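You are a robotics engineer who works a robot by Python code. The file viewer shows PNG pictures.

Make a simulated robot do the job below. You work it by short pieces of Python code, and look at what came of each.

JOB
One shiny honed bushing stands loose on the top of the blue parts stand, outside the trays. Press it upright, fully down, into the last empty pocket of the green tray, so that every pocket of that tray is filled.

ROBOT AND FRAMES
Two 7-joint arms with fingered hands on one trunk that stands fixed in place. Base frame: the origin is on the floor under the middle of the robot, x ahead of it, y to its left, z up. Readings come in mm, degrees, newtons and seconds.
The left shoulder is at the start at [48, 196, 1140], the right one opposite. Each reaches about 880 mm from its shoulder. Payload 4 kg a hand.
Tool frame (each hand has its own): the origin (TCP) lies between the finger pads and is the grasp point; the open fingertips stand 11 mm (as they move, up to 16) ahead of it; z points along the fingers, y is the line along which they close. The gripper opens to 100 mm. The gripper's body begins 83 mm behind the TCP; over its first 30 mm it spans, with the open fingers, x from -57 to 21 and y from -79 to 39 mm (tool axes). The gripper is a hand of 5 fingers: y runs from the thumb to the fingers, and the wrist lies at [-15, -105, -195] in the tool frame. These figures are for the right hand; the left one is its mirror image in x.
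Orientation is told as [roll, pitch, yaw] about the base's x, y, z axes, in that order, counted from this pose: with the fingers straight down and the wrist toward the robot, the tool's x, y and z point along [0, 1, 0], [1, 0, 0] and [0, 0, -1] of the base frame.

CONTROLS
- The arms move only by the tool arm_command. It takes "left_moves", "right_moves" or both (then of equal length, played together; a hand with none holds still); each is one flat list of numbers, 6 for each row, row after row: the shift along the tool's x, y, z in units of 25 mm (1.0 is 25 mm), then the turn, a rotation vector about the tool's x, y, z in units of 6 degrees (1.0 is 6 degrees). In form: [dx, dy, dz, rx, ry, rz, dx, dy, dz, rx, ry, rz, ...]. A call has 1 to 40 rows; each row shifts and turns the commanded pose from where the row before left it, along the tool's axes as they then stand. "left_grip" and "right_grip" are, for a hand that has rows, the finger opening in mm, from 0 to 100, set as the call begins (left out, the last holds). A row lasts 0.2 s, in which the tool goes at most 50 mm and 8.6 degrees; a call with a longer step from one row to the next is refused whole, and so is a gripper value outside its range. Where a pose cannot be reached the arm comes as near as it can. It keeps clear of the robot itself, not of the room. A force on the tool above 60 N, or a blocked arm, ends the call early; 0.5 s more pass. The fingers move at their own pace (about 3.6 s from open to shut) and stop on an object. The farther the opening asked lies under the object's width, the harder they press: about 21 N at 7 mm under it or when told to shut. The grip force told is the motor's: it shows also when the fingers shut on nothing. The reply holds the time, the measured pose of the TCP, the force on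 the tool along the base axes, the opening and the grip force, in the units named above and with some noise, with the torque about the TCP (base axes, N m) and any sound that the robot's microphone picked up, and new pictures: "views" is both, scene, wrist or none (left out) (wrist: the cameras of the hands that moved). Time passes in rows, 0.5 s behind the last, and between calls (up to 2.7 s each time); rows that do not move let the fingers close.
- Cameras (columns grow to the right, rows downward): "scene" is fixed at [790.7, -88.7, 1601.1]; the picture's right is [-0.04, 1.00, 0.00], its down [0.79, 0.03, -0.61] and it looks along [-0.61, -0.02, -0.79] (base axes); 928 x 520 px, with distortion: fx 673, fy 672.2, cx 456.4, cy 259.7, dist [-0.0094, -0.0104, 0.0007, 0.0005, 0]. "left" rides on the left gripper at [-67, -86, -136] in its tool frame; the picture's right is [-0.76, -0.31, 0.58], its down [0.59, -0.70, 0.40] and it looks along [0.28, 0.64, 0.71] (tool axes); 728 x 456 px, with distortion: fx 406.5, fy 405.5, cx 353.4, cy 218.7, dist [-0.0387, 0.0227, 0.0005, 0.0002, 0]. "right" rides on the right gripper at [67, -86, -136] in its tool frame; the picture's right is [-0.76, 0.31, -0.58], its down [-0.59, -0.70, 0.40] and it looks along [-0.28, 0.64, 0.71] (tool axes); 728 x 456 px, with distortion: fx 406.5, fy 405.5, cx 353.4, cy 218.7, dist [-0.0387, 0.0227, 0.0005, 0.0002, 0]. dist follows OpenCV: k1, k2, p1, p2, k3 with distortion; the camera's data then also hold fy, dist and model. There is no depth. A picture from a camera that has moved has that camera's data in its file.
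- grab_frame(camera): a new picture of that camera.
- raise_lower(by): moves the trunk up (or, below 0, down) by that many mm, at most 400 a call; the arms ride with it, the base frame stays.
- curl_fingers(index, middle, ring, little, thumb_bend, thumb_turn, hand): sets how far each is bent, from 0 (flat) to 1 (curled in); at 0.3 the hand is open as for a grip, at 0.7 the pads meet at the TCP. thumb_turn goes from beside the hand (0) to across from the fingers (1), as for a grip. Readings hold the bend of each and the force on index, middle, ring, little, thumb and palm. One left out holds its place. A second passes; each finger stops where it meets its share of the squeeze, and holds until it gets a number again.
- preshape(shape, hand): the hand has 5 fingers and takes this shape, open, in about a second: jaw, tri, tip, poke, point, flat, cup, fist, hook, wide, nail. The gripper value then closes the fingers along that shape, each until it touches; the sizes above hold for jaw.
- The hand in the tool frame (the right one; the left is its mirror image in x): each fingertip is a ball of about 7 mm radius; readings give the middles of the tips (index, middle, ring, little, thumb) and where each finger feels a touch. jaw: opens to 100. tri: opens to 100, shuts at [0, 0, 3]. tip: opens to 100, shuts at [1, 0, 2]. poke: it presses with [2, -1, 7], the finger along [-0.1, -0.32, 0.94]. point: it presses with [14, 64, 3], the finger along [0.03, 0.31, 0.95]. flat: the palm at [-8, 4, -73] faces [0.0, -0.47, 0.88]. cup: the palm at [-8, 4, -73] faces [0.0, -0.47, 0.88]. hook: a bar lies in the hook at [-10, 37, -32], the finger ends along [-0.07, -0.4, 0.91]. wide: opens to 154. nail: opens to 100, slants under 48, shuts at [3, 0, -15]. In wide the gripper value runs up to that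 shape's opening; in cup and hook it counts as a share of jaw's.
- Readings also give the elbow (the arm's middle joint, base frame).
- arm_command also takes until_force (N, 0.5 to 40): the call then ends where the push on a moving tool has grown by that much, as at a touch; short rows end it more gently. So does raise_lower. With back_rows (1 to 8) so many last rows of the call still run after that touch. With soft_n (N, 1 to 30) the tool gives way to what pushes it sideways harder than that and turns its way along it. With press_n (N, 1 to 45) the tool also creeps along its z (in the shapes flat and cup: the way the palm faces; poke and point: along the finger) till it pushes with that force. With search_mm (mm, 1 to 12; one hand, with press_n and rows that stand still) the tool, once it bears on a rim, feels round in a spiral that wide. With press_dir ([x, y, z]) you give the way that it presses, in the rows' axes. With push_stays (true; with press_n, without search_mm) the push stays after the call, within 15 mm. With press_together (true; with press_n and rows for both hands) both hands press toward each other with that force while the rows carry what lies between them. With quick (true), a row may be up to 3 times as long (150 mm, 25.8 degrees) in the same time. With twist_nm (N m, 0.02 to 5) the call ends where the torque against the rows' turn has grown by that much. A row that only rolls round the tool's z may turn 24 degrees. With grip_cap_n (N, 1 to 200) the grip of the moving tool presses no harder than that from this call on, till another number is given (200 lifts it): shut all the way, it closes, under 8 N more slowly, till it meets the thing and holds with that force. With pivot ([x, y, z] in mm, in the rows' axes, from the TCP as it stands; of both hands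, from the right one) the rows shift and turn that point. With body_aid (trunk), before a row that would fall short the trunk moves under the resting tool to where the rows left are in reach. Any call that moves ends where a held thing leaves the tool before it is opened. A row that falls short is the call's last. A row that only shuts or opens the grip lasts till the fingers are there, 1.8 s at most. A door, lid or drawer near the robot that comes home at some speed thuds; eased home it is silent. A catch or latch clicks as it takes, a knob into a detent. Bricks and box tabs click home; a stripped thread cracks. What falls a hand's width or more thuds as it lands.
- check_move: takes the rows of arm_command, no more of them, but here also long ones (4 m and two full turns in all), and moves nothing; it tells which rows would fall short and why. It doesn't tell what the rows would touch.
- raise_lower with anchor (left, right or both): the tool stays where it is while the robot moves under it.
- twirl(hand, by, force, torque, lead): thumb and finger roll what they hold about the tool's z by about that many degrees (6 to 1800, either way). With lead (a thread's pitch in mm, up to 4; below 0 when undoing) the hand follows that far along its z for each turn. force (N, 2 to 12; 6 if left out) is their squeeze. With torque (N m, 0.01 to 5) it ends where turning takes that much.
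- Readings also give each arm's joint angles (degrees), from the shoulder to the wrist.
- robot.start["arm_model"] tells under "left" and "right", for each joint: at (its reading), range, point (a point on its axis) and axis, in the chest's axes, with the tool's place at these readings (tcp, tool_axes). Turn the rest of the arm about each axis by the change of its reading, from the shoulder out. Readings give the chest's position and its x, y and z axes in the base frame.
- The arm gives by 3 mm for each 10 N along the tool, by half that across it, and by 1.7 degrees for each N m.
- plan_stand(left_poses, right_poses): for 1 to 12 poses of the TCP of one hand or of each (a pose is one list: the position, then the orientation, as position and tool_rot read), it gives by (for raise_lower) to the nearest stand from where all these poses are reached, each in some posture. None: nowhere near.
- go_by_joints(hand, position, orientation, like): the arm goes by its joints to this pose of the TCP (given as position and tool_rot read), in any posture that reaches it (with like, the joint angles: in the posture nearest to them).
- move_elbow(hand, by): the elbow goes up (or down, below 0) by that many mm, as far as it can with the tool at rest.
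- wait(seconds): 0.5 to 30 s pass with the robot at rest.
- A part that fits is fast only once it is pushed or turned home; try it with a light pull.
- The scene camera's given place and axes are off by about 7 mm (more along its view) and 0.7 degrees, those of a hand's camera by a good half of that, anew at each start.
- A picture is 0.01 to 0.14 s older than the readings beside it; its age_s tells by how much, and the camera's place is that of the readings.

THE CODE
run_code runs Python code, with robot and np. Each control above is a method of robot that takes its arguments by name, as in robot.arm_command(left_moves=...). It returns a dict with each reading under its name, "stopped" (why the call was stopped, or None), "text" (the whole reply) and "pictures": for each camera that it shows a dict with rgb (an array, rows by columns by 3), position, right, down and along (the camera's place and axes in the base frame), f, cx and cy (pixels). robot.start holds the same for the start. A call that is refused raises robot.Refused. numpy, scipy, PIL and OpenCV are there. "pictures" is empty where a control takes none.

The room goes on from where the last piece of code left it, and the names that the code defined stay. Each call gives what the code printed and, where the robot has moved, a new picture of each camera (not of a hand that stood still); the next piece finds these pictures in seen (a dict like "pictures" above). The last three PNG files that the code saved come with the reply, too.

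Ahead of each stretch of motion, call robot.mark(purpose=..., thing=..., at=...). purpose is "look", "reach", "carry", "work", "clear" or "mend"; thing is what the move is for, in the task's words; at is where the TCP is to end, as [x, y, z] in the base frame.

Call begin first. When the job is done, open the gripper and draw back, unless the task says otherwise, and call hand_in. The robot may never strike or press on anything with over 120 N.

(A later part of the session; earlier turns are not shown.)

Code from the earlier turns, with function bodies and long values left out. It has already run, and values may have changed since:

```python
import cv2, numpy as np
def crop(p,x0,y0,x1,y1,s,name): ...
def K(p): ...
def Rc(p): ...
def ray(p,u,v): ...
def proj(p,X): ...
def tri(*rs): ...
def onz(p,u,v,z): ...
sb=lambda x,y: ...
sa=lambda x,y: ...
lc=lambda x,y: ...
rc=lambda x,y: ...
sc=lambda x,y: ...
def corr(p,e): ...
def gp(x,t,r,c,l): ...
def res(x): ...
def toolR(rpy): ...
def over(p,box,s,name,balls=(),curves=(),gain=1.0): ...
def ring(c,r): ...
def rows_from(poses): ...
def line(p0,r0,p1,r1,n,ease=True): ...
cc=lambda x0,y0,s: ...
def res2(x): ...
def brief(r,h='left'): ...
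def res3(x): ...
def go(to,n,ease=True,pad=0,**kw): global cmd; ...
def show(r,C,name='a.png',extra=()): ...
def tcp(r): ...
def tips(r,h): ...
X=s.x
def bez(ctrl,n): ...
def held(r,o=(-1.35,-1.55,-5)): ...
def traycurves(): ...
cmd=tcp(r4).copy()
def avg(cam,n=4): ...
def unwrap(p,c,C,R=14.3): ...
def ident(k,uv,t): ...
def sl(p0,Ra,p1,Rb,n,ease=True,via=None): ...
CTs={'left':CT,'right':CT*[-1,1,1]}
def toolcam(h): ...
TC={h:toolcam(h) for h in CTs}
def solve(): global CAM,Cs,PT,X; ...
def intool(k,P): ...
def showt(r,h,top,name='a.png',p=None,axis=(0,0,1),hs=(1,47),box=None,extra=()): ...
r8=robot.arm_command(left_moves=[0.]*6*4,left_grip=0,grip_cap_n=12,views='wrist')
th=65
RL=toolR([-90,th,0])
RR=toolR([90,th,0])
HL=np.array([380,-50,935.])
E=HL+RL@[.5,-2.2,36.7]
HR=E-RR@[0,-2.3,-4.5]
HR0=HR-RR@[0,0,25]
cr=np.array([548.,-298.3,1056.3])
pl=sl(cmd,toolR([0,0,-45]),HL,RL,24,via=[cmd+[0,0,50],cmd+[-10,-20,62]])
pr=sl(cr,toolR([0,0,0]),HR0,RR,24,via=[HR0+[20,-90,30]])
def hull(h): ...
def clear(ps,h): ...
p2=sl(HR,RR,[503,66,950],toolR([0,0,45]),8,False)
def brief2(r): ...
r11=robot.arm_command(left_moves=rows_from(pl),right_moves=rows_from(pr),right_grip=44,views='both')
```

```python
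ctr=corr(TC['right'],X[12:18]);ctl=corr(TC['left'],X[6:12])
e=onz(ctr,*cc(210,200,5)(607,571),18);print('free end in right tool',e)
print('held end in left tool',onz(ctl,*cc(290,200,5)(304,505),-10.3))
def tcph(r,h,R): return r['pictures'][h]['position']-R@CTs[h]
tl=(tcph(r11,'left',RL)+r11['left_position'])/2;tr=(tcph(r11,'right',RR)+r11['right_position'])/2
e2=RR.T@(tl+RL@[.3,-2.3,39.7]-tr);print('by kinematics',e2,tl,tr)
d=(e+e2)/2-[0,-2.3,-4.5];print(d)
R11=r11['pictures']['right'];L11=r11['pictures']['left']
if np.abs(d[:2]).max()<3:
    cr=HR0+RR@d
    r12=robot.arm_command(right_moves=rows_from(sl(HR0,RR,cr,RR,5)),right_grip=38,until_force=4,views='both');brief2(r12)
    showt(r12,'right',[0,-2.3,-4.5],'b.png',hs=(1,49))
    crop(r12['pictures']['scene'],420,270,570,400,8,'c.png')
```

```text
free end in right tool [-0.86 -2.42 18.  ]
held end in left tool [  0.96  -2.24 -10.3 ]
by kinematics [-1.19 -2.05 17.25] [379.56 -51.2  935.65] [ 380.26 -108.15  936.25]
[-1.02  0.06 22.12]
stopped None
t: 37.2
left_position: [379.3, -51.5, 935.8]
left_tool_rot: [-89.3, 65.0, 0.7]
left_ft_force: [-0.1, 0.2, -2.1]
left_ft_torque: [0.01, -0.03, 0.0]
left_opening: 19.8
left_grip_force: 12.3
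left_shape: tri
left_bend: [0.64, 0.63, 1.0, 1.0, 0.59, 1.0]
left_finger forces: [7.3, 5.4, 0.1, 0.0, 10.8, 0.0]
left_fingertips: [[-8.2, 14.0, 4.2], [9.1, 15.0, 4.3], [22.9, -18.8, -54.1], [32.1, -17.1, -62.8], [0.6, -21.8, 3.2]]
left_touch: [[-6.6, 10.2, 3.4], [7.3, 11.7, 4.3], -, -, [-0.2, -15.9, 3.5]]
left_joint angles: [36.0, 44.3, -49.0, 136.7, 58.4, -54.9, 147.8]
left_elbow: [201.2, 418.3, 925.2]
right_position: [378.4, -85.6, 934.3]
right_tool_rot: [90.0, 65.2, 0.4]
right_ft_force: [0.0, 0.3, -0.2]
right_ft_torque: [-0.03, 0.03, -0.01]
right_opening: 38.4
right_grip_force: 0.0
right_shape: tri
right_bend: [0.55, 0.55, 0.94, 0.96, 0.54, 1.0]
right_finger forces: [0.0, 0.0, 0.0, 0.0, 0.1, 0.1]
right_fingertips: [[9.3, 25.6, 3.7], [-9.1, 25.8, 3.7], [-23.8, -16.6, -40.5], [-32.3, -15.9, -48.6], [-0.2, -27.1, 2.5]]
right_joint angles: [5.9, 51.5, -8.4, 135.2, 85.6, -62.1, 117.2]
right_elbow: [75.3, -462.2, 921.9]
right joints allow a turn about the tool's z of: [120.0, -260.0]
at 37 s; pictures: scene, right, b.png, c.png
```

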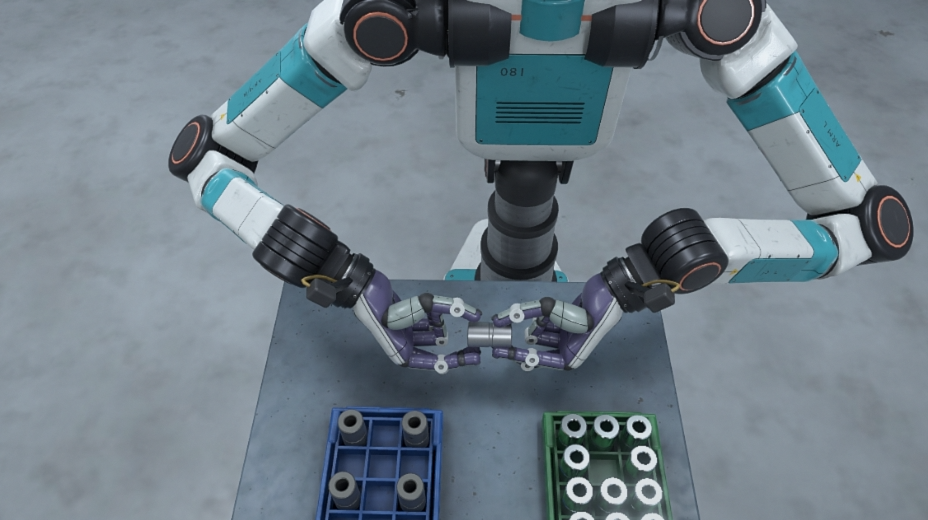

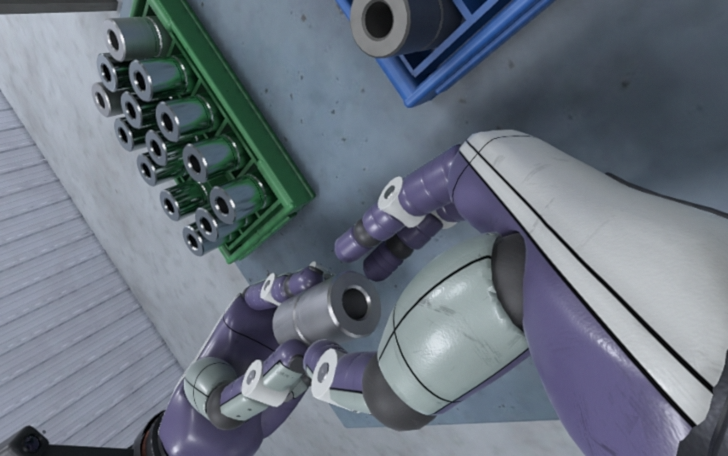

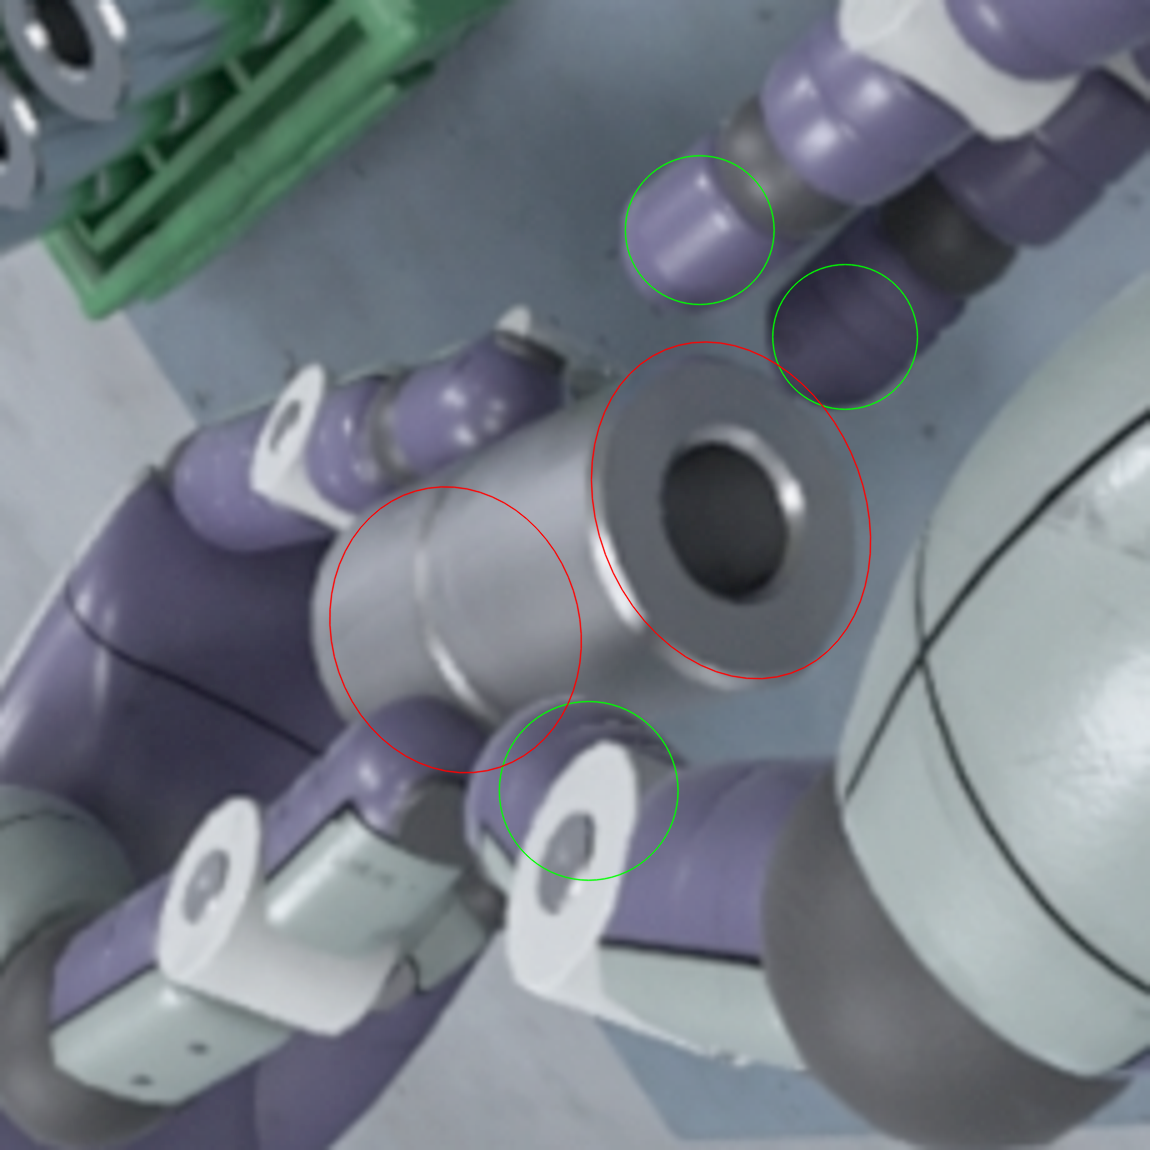

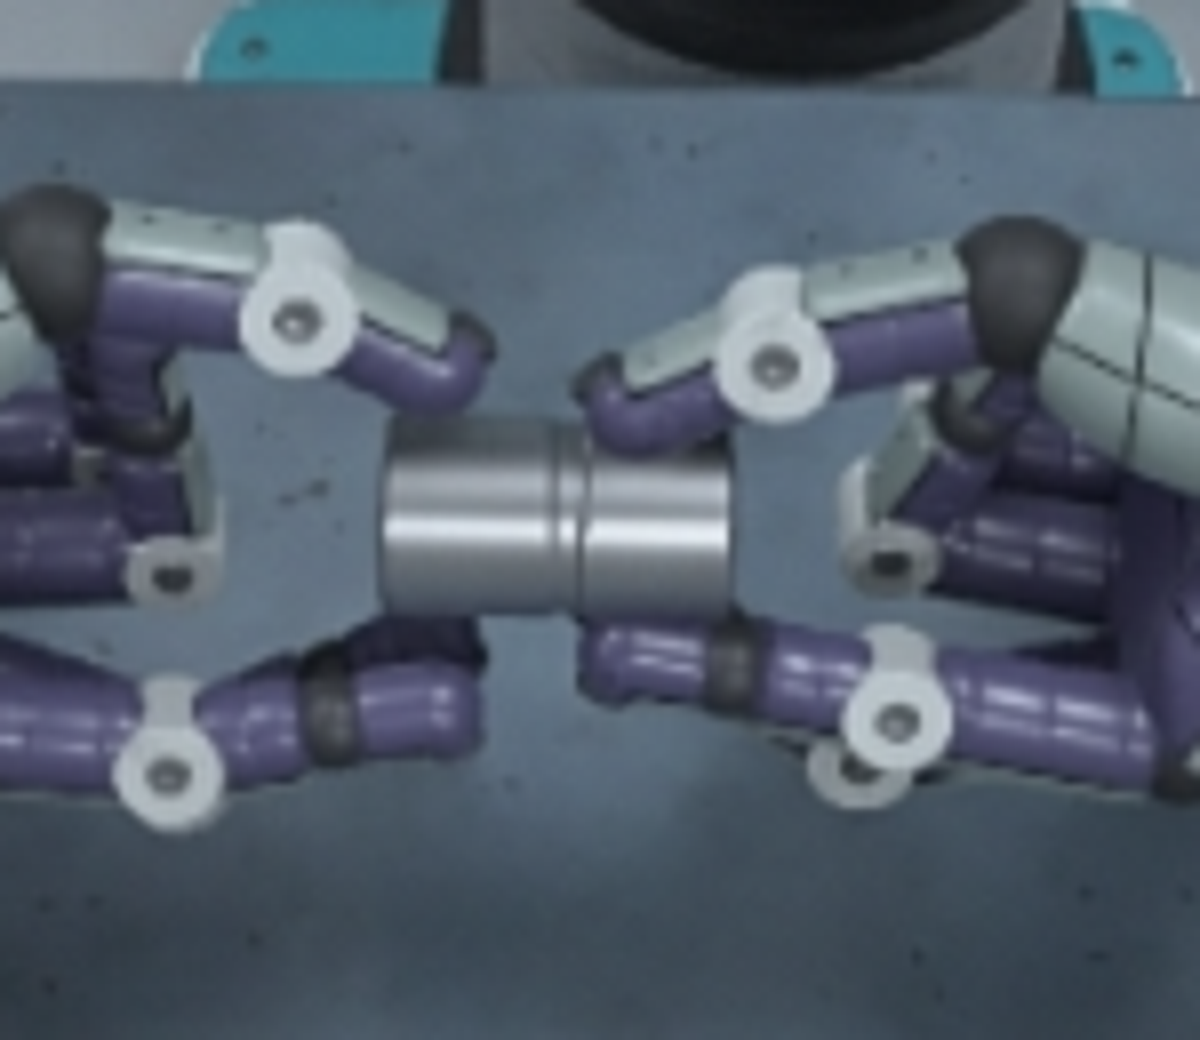

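```python
n=cr+RR@[.3,-.3,1.8]
r13=robot.arm_command(right_moves=rows_from(sl(cr,RR,n,RR,1))+[0.]*6*6,right_grip=0,grip_cap_n=12,views='both');cr=n;brief2(r13)
showt(r13,'right',[0,-2.3,-5.5],'b.png',hs=(1,49))
crop(r13['pictures']['scene'],420,270,570,400,8,'c.png')
```

```text
stopped None
t: 39.0
left_position: [379.3, -51.6, 935.8]
left_tool_rot: [-89.3, 65.0, 0.7]
left_ft_force: [0.4, -0.1, -2.2]
left_mean force: [0.12, -0.11, -2.16]
left_ft_torque: [0.05, -0.03, 0.02]
left_opening: 19.8
left_grip_force: 12.7
left_shape: tri
left_bend: [0.64, 0.63, 1.0, 1.0, 0.59, 1.0]
left_finger forces: [7.3, 5.6, 0.0, 0.0, 10.8, 0.0]
left_fingertips: [[-8.2, 14.0, 4.2], [9.6, 16.5, 4.4], [22.9, -18.8, -54.1], [32.1, -17.1, -62.8], [0.6, -21.8, 3.2]]
left_touch: [[-7.3, 10.7, 3.9], [6.9, 11.2, 4.2], -, -, [-0.2, -15.9, 2.9]]
left_joint angles: [36.0, 44.2, -49.0, 136.7, 58.4, -54.9, 147.8]
left_elbow: [201.2, 418.3, 925.2]
right_position: [379.2, -84.2, 935.0]
right_tool_rot: [90.0, 65.2, 0.2]
right_ft_force: [-0.4, 0.6, 0.5]
right_mean force: [0.16, 0.02, 0.18]
right_ft_torque: [0.02, 0.02, -0.03]
right_opening: 21.5
right_grip_force: 8.4
right_shape: tri
right_bend: [0.64, 0.63, 0.98, 1.0, 0.6, 1.0]
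right_finger forces: [3.9, 4.0, 0.0, 0.0, 8.6, 0.0]
right_fingertips: [[8.8, 14.7, 4.1], [-8.9, 15.7, 3.9], [-23.0, -19.6, -47.8], [-31.2, -17.7, -58.4], [0.4, -21.3, 2.7]]
right_touch: [[6.6, 11.9, 3.9], [-7.6, 12.4, 3.1], -, -, [0.2, -16.0, 3.1]]
right_joint angles: [6.3, 51.4, -8.7, 135.4, 85.3, -62.2, 117.6]
right_elbow: [81.9, -460.7, 921.8]
right joints allow a turn about the tool's z of: [120.0, -270.0]
at 39 s; pictures: scene, right, b.png, c.png
```

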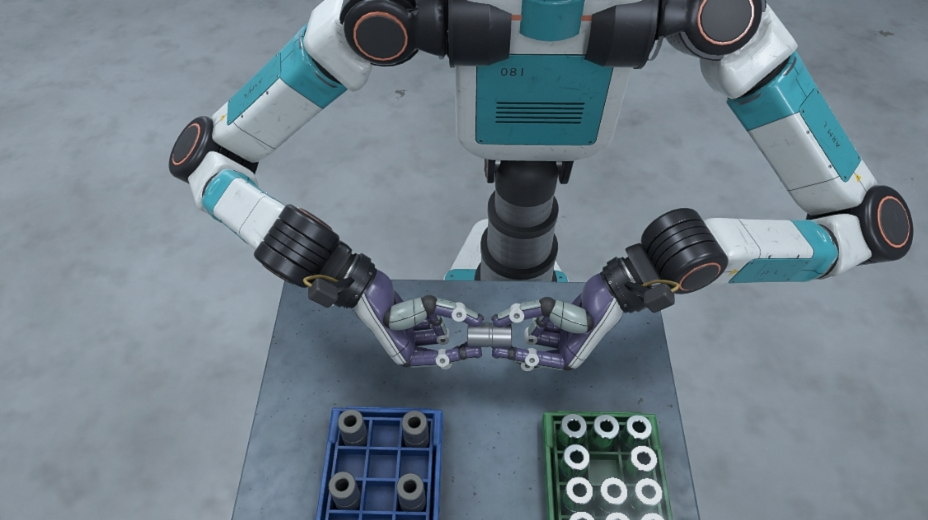

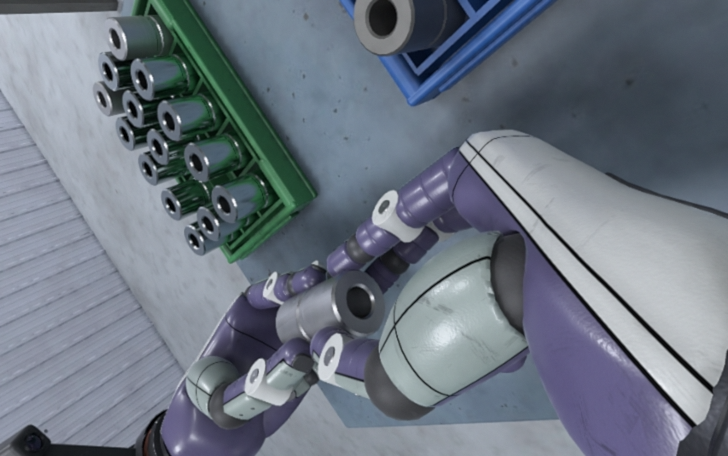

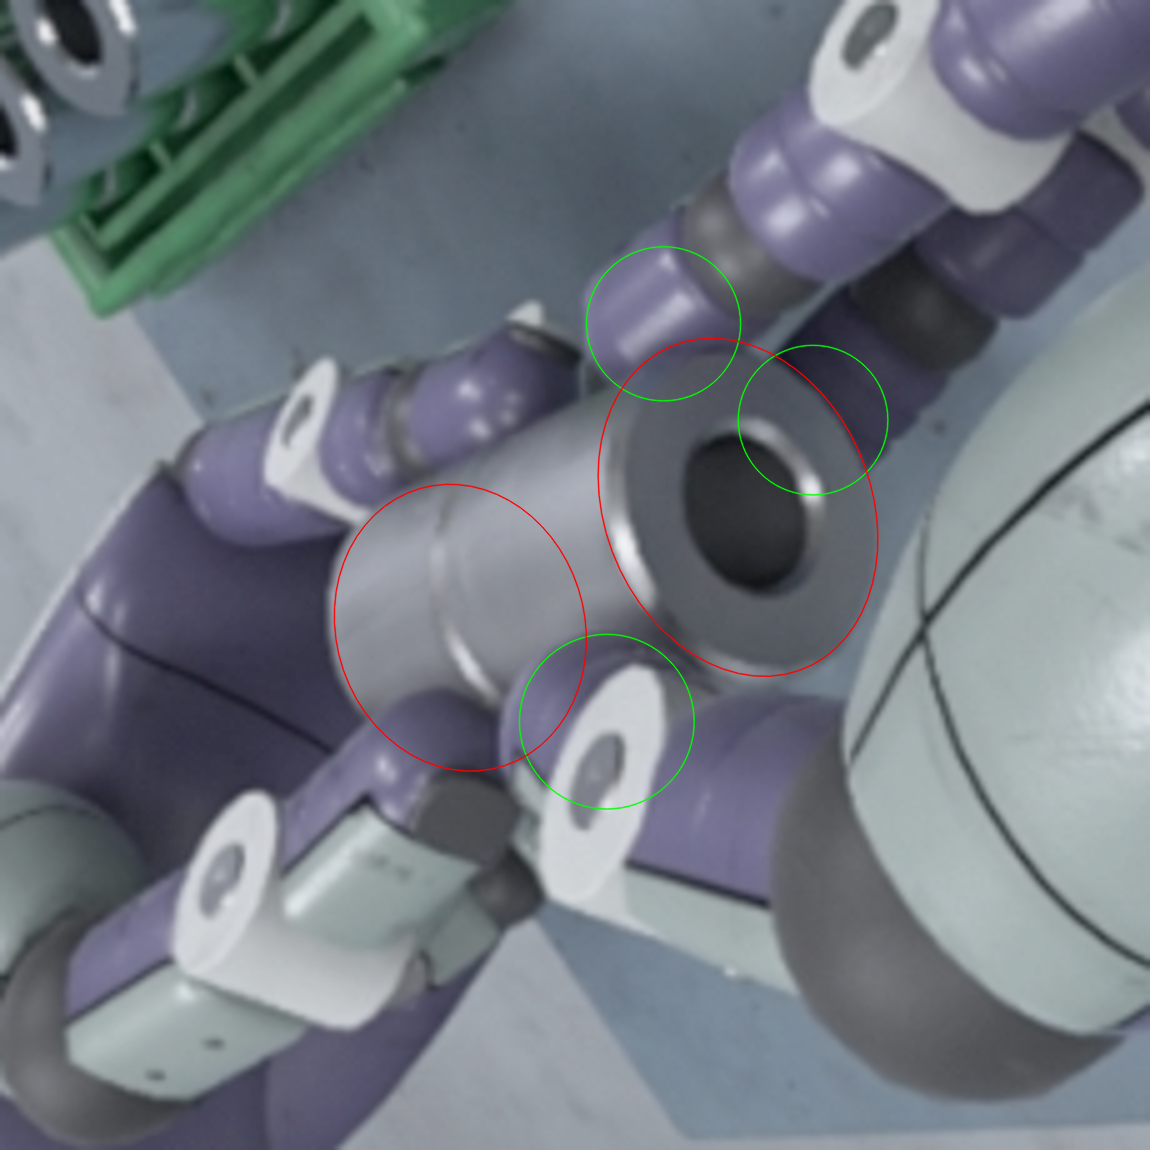

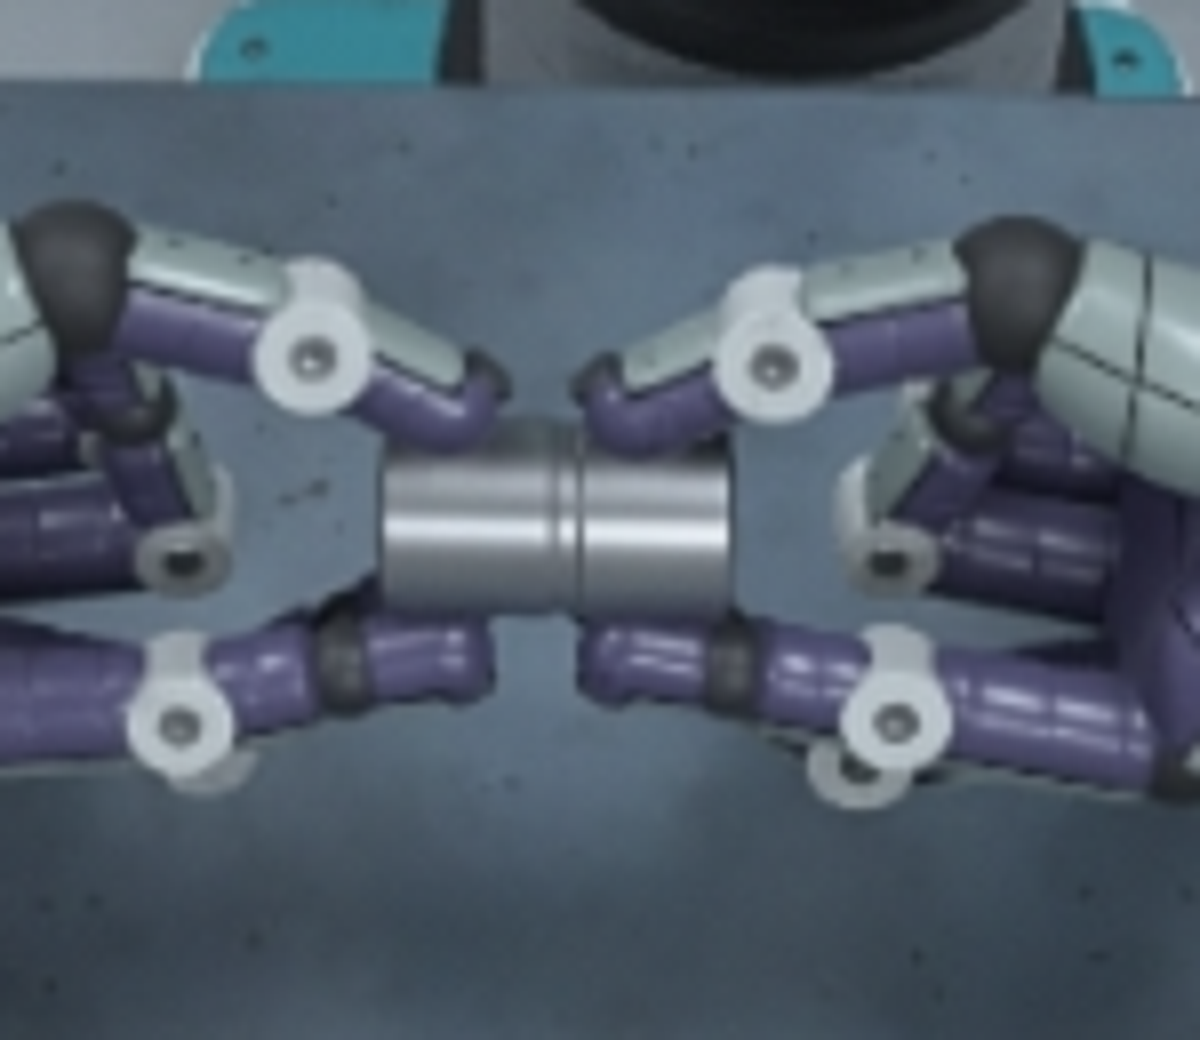

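```python
w=robot.wait(seconds=0.8);print(w['right_finger forces'],w['right_grip_force'])
if w['right_finger forces'][4]>9:
    r14=robot.arm_command(left_moves=[0.]*6*3,left_grip=38,views='both');brief2(r14)
    showt(r14,'right',[0,-2.3,-5.5],'b.png',hs=(1,49),p=robot.grab_frame(camera='right')['pictures']['right'])
    crop(r14['pictures']['scene'],420,270,570,400,8,'c.png')
```

```text
[4.0, 4.0, 0.1, 0.0, 8.5, 0.1] 8.1
at 40 s; pictures: scene
```

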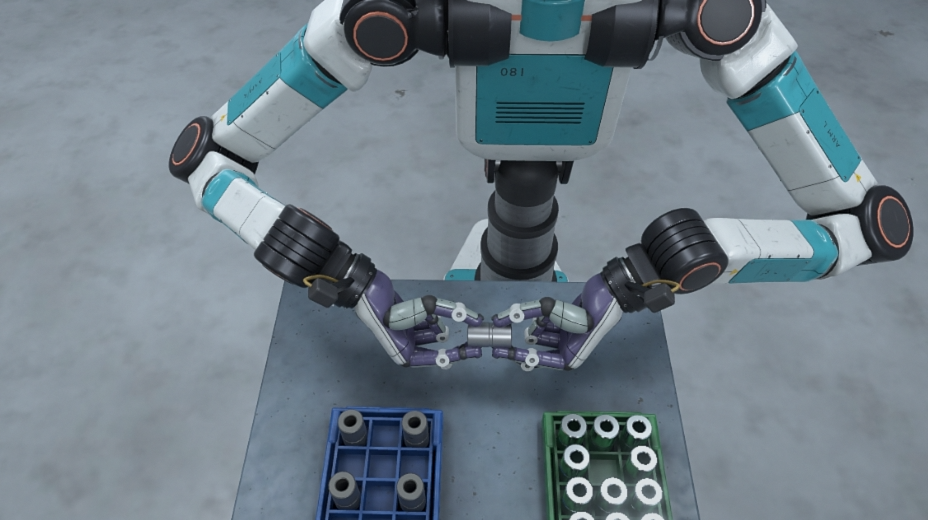

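```python
r14=robot.arm_command(left_moves=[0.]*6*3,right_moves=[0.]*6*3,left_grip=33,views='both');brief2(r14)
showt(r14,'right',[0,-2.3,-5.5],'b.png',hs=(1,49))
crop(r14['pictures']['scene'],420,270,570,400,8,'c.png')
```

```text
stopped None
t: 42.0
left_position: [379.3, -51.5, 936.2]
left_tool_rot: [-89.4, 65.0, 0.3]
left_ft_force: [-0.7, -0.4, 0.3]
left_mean force: [0.1, -0.03, -0.57]
left_ft_torque: [0.02, -0.01, 0.01]
left_opening: 35.2
left_grip_force: 0.0
left_shape: tri
left_bend: [0.58, 0.57, 0.94, 0.96, 0.56, 1.0]
left_finger forces: [0.0, 0.1, 0.0, 0.0, 0.0, 0.1]
left_fingertips: [[-9.1, 23.0, 3.1], [9.4, 24.8, 3.8], [22.2, -16.8, -41.0], [33.1, -16.0, -48.7], [0.2, -25.2, 2.6]]
left_joint angles: [36.0, 44.3, -49.0, 136.7, 58.5, -54.8, 147.8]
left_elbow: [201.2, 418.3, 925.2]
right_position: [379.1, -84.3, 934.6]
right_tool_rot: [89.8, 65.1, 0.0]
right_ft_force: [0.0, -0.3, 0.5]
right_mean force: [0.01, -0.25, 0.11]
right_ft_torque: [-0.05, 0.01, 0.02]
right_opening: 21.2
right_grip_force: 8.4
right_shape: tri
right_bend: [0.63, 0.62, 1.0, 1.0, 0.6, 1.0]
right_finger forces: [4.8, 4.6, 0.0, 0.0, 7.8, 0.0]
right_fingertips: [[9.2, 15.8, 3.7], [-9.3, 16.1, 4.1], [-22.9, -19.3, -54.8], [-32.2, -16.6, -63.5], [0.5, -20.9, 3.6]]
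right_touch: [[7.6, 10.9, 4.2], [-7.2, 12.3, 4.4], -, -, [1.5, -15.2, 2.9]]
right_joint angles: [6.2, 51.4, -8.7, 135.3, 85.2, -62.2, 117.6]
right_elbow: [80.5, -459.2, 923.0]
left joints allow a turn about the tool's z of: [360.0, -120.0]
right joints allow a turn about the tool's z of: [120.0, -270.0]
at 42 s; pictures: scene, left, b.png, c.png
```

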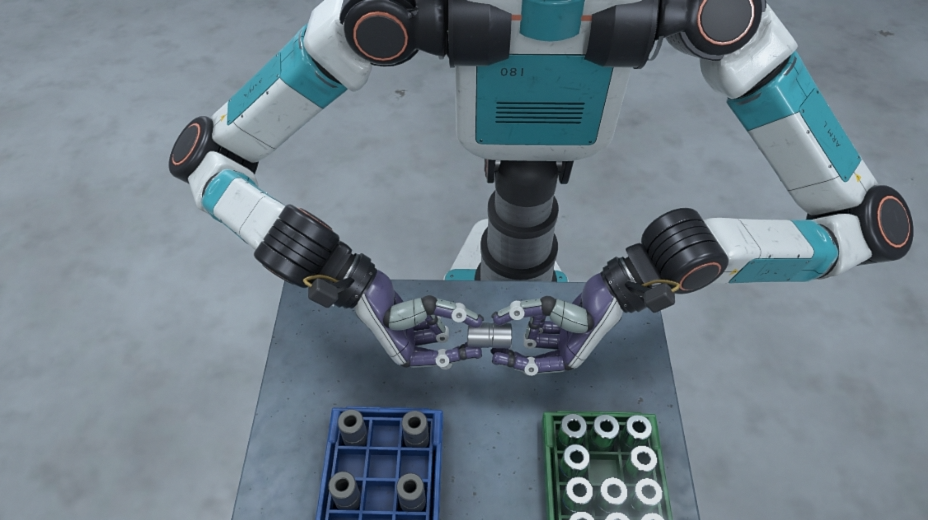

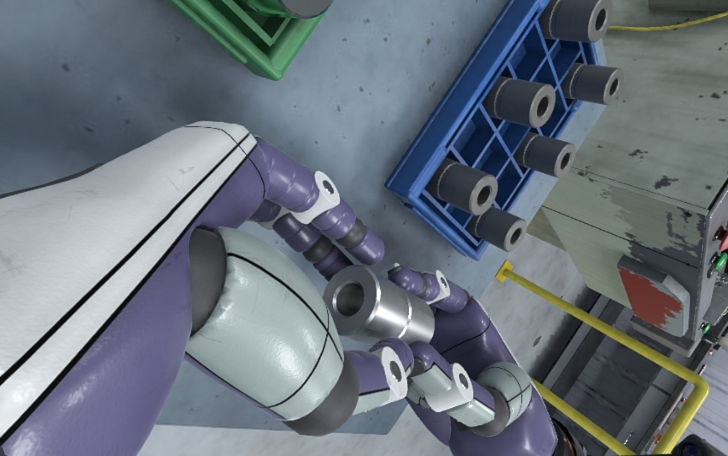

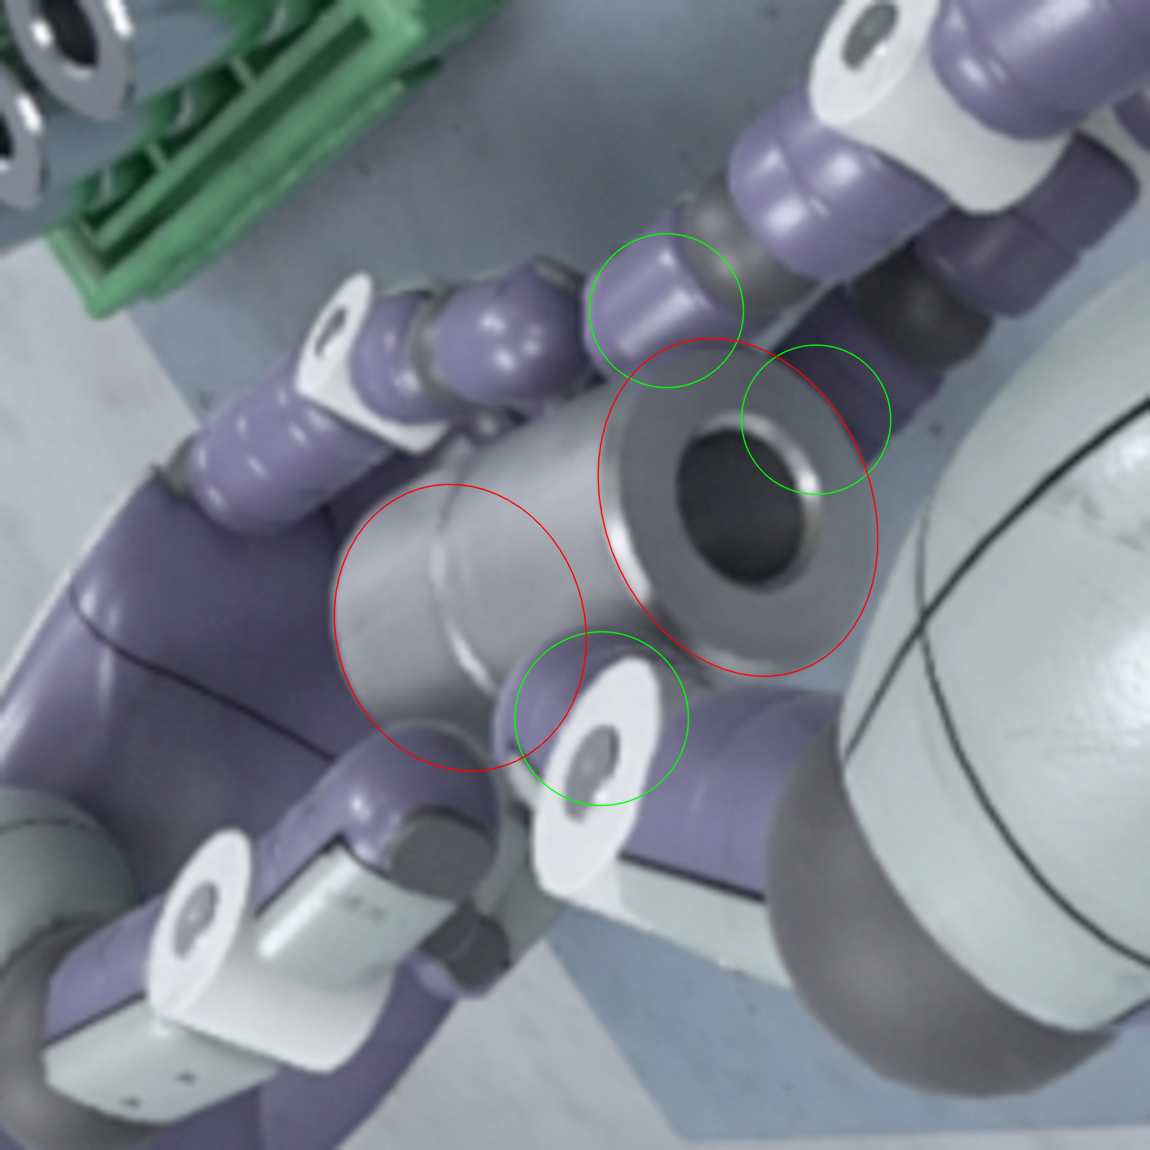

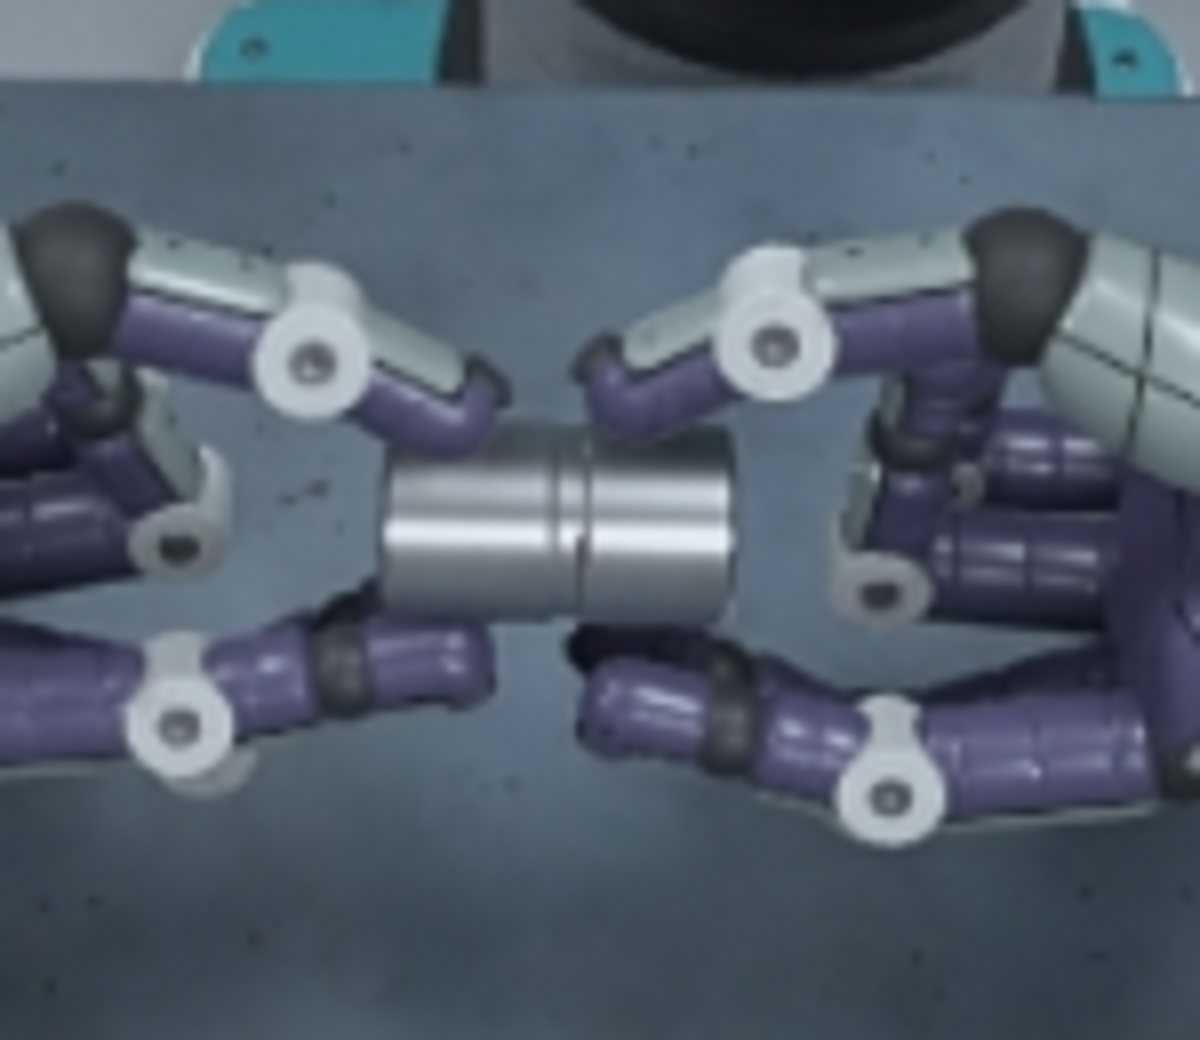

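```python
RD=toolR([0,0,45]);PK=gp(X,'g',1,1,'t')
off=np.array([379.3,-84.2,934.8])-cr;print('offset',off)
hov=np.r_[PK[:2],951.]-RD@[0,-2.3,0]-off*[1,1,0]
park=np.array([400,185,995.])
pl=sl(HL,RL,park,RL,14,via=[HL+[0,80,0],HL+[0,120,5]])
pr=[(cr,RR)]*4+sl(cr,RR,hov,RD,22,via=[cr+[10,10,35],hov+[-25,-30,22]])
pl+=[pl[-1]]*(len(pr)-len(pl))
bot=[(p+R@[0,-2.3,44]).round().tolist() for p,R in pr]
cl_,cr_=clear(pl,'left'),clear(pr,'right');print(cl_,cr_,bot[10:])
ck=robot.check_move(left_moves=rows_from(pl),right_moves=rows_from(pr))['text'];print(ck)
if ck.startswith('every row') and min(cl_+cr_)>10:
    robot.mark(purpose="carry",thing="shiny honed bushing to the empty pocket of the green tray",at=[float(hov[0]),float(hov[1]),902])
    r15=robot.arm_command(left_moves=rows_from(pl),right_moves=rows_from(pr),left_grip=60,views='both');cr=hov;brief2(r15)
    showt(r15,'right',[0,-2.3,-5.8],'b.png',hs=(1,49))
    crop(r15['pictures']['scene'],520,370,700,520,6,'c.png')
```

```text
offset [ 0.47 -0.92  0.19]
[27, 27, 27, 28, 28, 31, 35, 41, 49, 58, 67, 75, 81, 86, 87, 87, 87, 87, 87, 87, 87, 87, 87, 87, 87, 87, 87] [27, 27, 27, 27, 27, 28, 31, 35, 40, 45, 51, 45, 47, 63, 80, 58, 60, 41, 44, 46, 47, 48, 48, 47, 47, 46, 46] [[387.0, -18.0, 947.0], [392.0, -11.0, 947.0], [397.0, -4.0, 945.0], [404.0, 4.0, 943.0], [411.0, 11.0, 940.0], [420.0, 18.0, 937.0], [429.0, 25.0, 934.0], [439.0, 31.0, 930.0], [449.0, 38.0, 927.0], [459.0, 43.0, 923.0], [469.0, 49.0, 920.0], [479.0, 54.0, 917.0], [487.0, 58.0, 914.0], [494.0, 62.0, 911.0], [499.0, 65.0, 909.0], [502.0, 66.0, 908.0], [503.0, 67.0, 907.0]]
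every row is in reach
left fingertips at the last pose, as now bent (base frame): [[418.0, 181.0, 978.0], [403.0, 180.0, 969.0], [373.0, 225.0, 1000.0], [364.0, 233.0, 995.0], [390.0, 181.0, 1017.0]]
right fingertips at the last pose, as now bent (base frame): [[509.0, 86.0, 948.0], [523.0, 74.0, 948.0], [507.0, 38.0, 1007.0], [515.0, 33.0, 1015.0], [489.0, 54.0, 949.0]]
Traceback (most recent call last):
  File "code27", line 14, in <module>
    r15=robot.arm_command(left_moves=rows_from(pl),right_moves=rows_from(pr),left_grip=60,views='both');cr=hov;brief2(r15)
Refused: row 14 steps farther than a row can; nothing moved
at 42 s; pictures: scene
```

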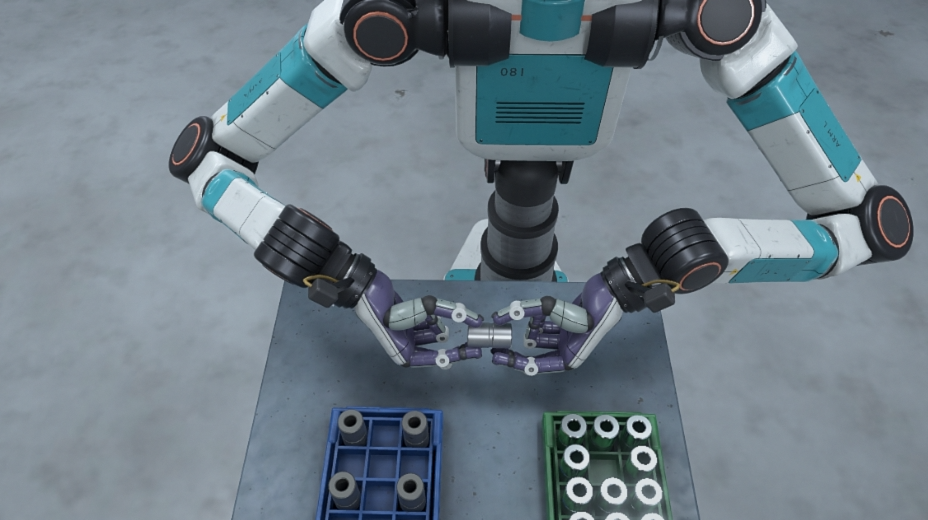

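```python
pl=sl(HL,RL,park,RL,14,via=[HL+[0,80,0],HL+[0,120,5]])
pr=[(cr,RR)]*4+sl(cr,RR,hov,RD,25,via=[cr+[10,10,35],hov+[-25,-30,22]])
pl+=[pl[-1]]*(len(pr)-len(pl))
robot.mark(purpose="carry",thing="shiny honed bushing to the empty pocket of the green tray",at=[float(hov[0]),float(hov[1]),902])
r15=robot.arm_command(left_moves=rows_from(pl),right_moves=rows_from(pr),left_grip=60,views='both');cr=hov;brief2(r15)
showt(r15,'right',[0,-2.3,-5.8],'b.png',hs=(1,49))
crop(r15['pictures']['scene'],520,370,700,520,6,'c.png')
```

```text
stopped None
t: 48.2
left_position: [400.1, 183.1, 995.9]
left_tool_rot: [-89.4, 65.0, 0.4]
left_ft_force: [0.6, -0.2, 0.3]
left_ft_torque: [0.03, -0.02, 0.02]
left_opening: 57.8
left_grip_force: 0.1
left_shape: tri
left_bend: [0.46, 0.46, 0.94, 0.96, 0.46, 1.0]
left_finger forces: [0.0, 0.0, 0.0, 0.0, 0.0, 0.1]
left_fingertips: [[-8.5, 37.1, 2.9], [8.6, 36.2, 4.5], [22.2, -16.8, -41.0], [33.1, -16.0, -48.7], [-0.2, -38.5, 2.9]]
left_joint angles: [23.3, 92.0, -29.4, 127.0, 133.8, -39.9, 86.4]
left_elbow: [72.5, 542.2, 1147.8]
right_position: [504.6, 69.6, 952.1]
right_tool_rot: [0.0, 0.2, 44.9]
right_ft_force: [-0.1, -0.6, -2.0]
right_ft_torque: [-0.05, -0.02, 0.02]
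right_opening: 18.9
right_grip_force: 12.0
right_shape: tri
right_bend: [0.63, 0.63, 1.0, 1.0, 0.6, 1.0]
right_finger forces: [6.9, 5.9, 0.1, 0.1, 12.0, 0.1]
right_fingertips: [[8.5, 15.1, 4.3], [-7.8, 16.5, 3.1], [-22.9, -19.3, -54.8], [-32.2, -16.6, -63.5], [-0.2, -20.3, 3.2]]
right_touch: [[7.0, 10.2, 3.5], [-6.7, 11.1, 4.6], -, -, [-0.2, -16.0, 2.7]]
right_joint angles: [71.2, 20.7, -60.3, 109.3, 53.9, -84.3, 30.3]
right_elbow: [355.6, -294.3, 1019.6]
left joints allow a turn about the tool's z of: [30.0, -110.0]
right joints allow a turn about the tool's z of: [150.0, -180.0]
at 48 s; pictures: scene, right, left, b.png, c.png
```

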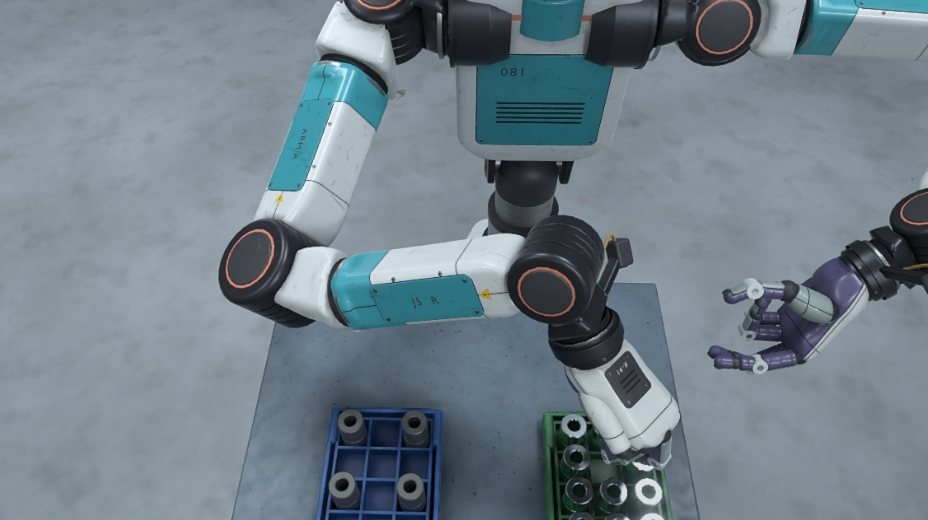

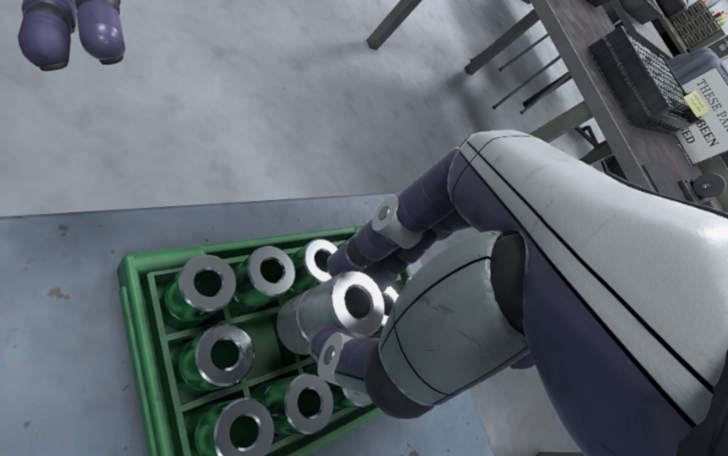

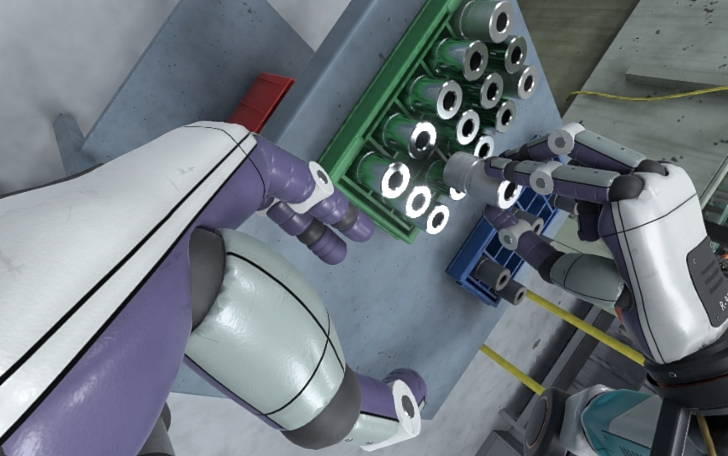

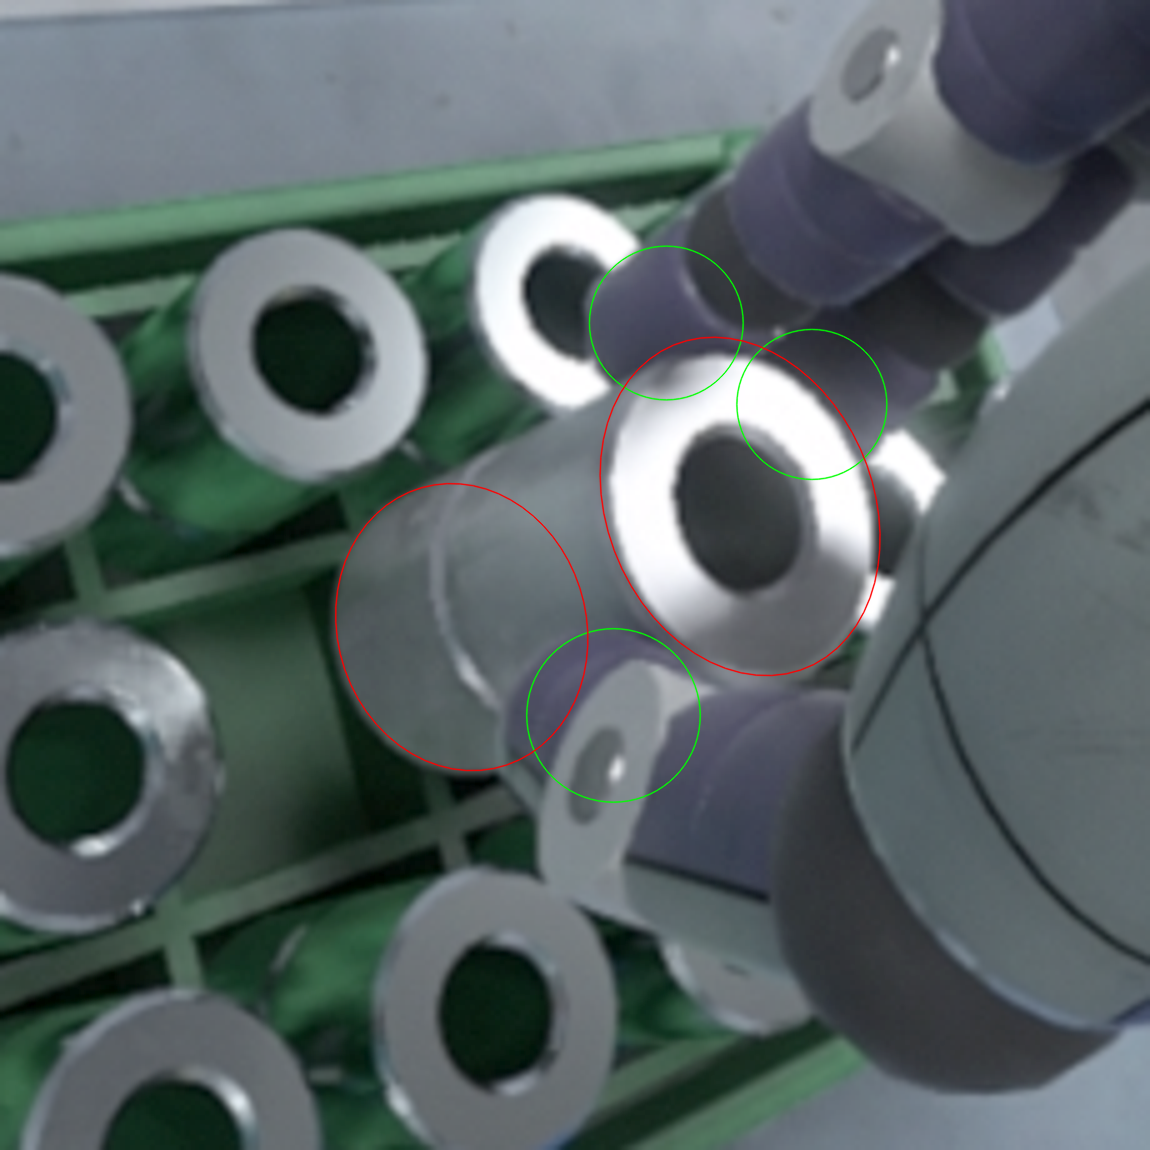

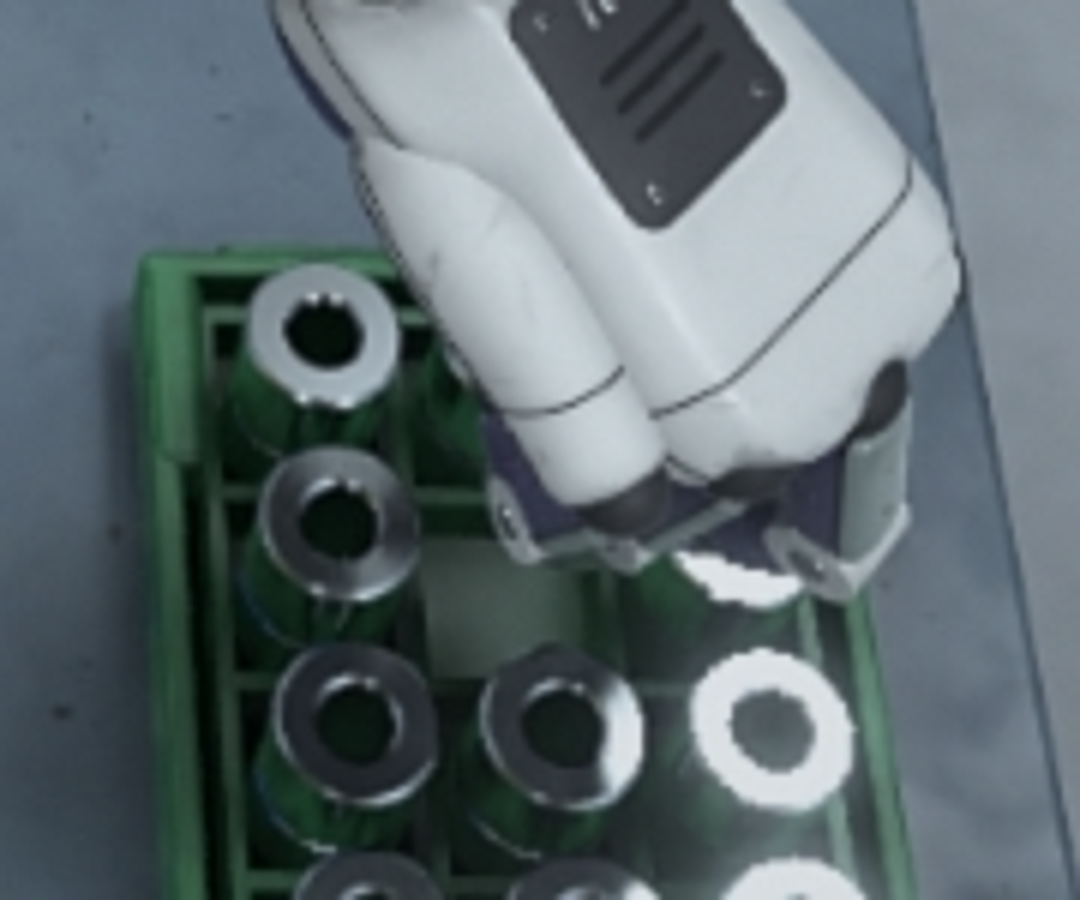

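```python
R15=avg('right',3);L15=avg('left',3)
crop(R15,150,230,400,456,5,'a.png');crop(L15,360,70,560,250,6,'b.png')
```

```text
at 48 s; pictures: a.png, b.png
```

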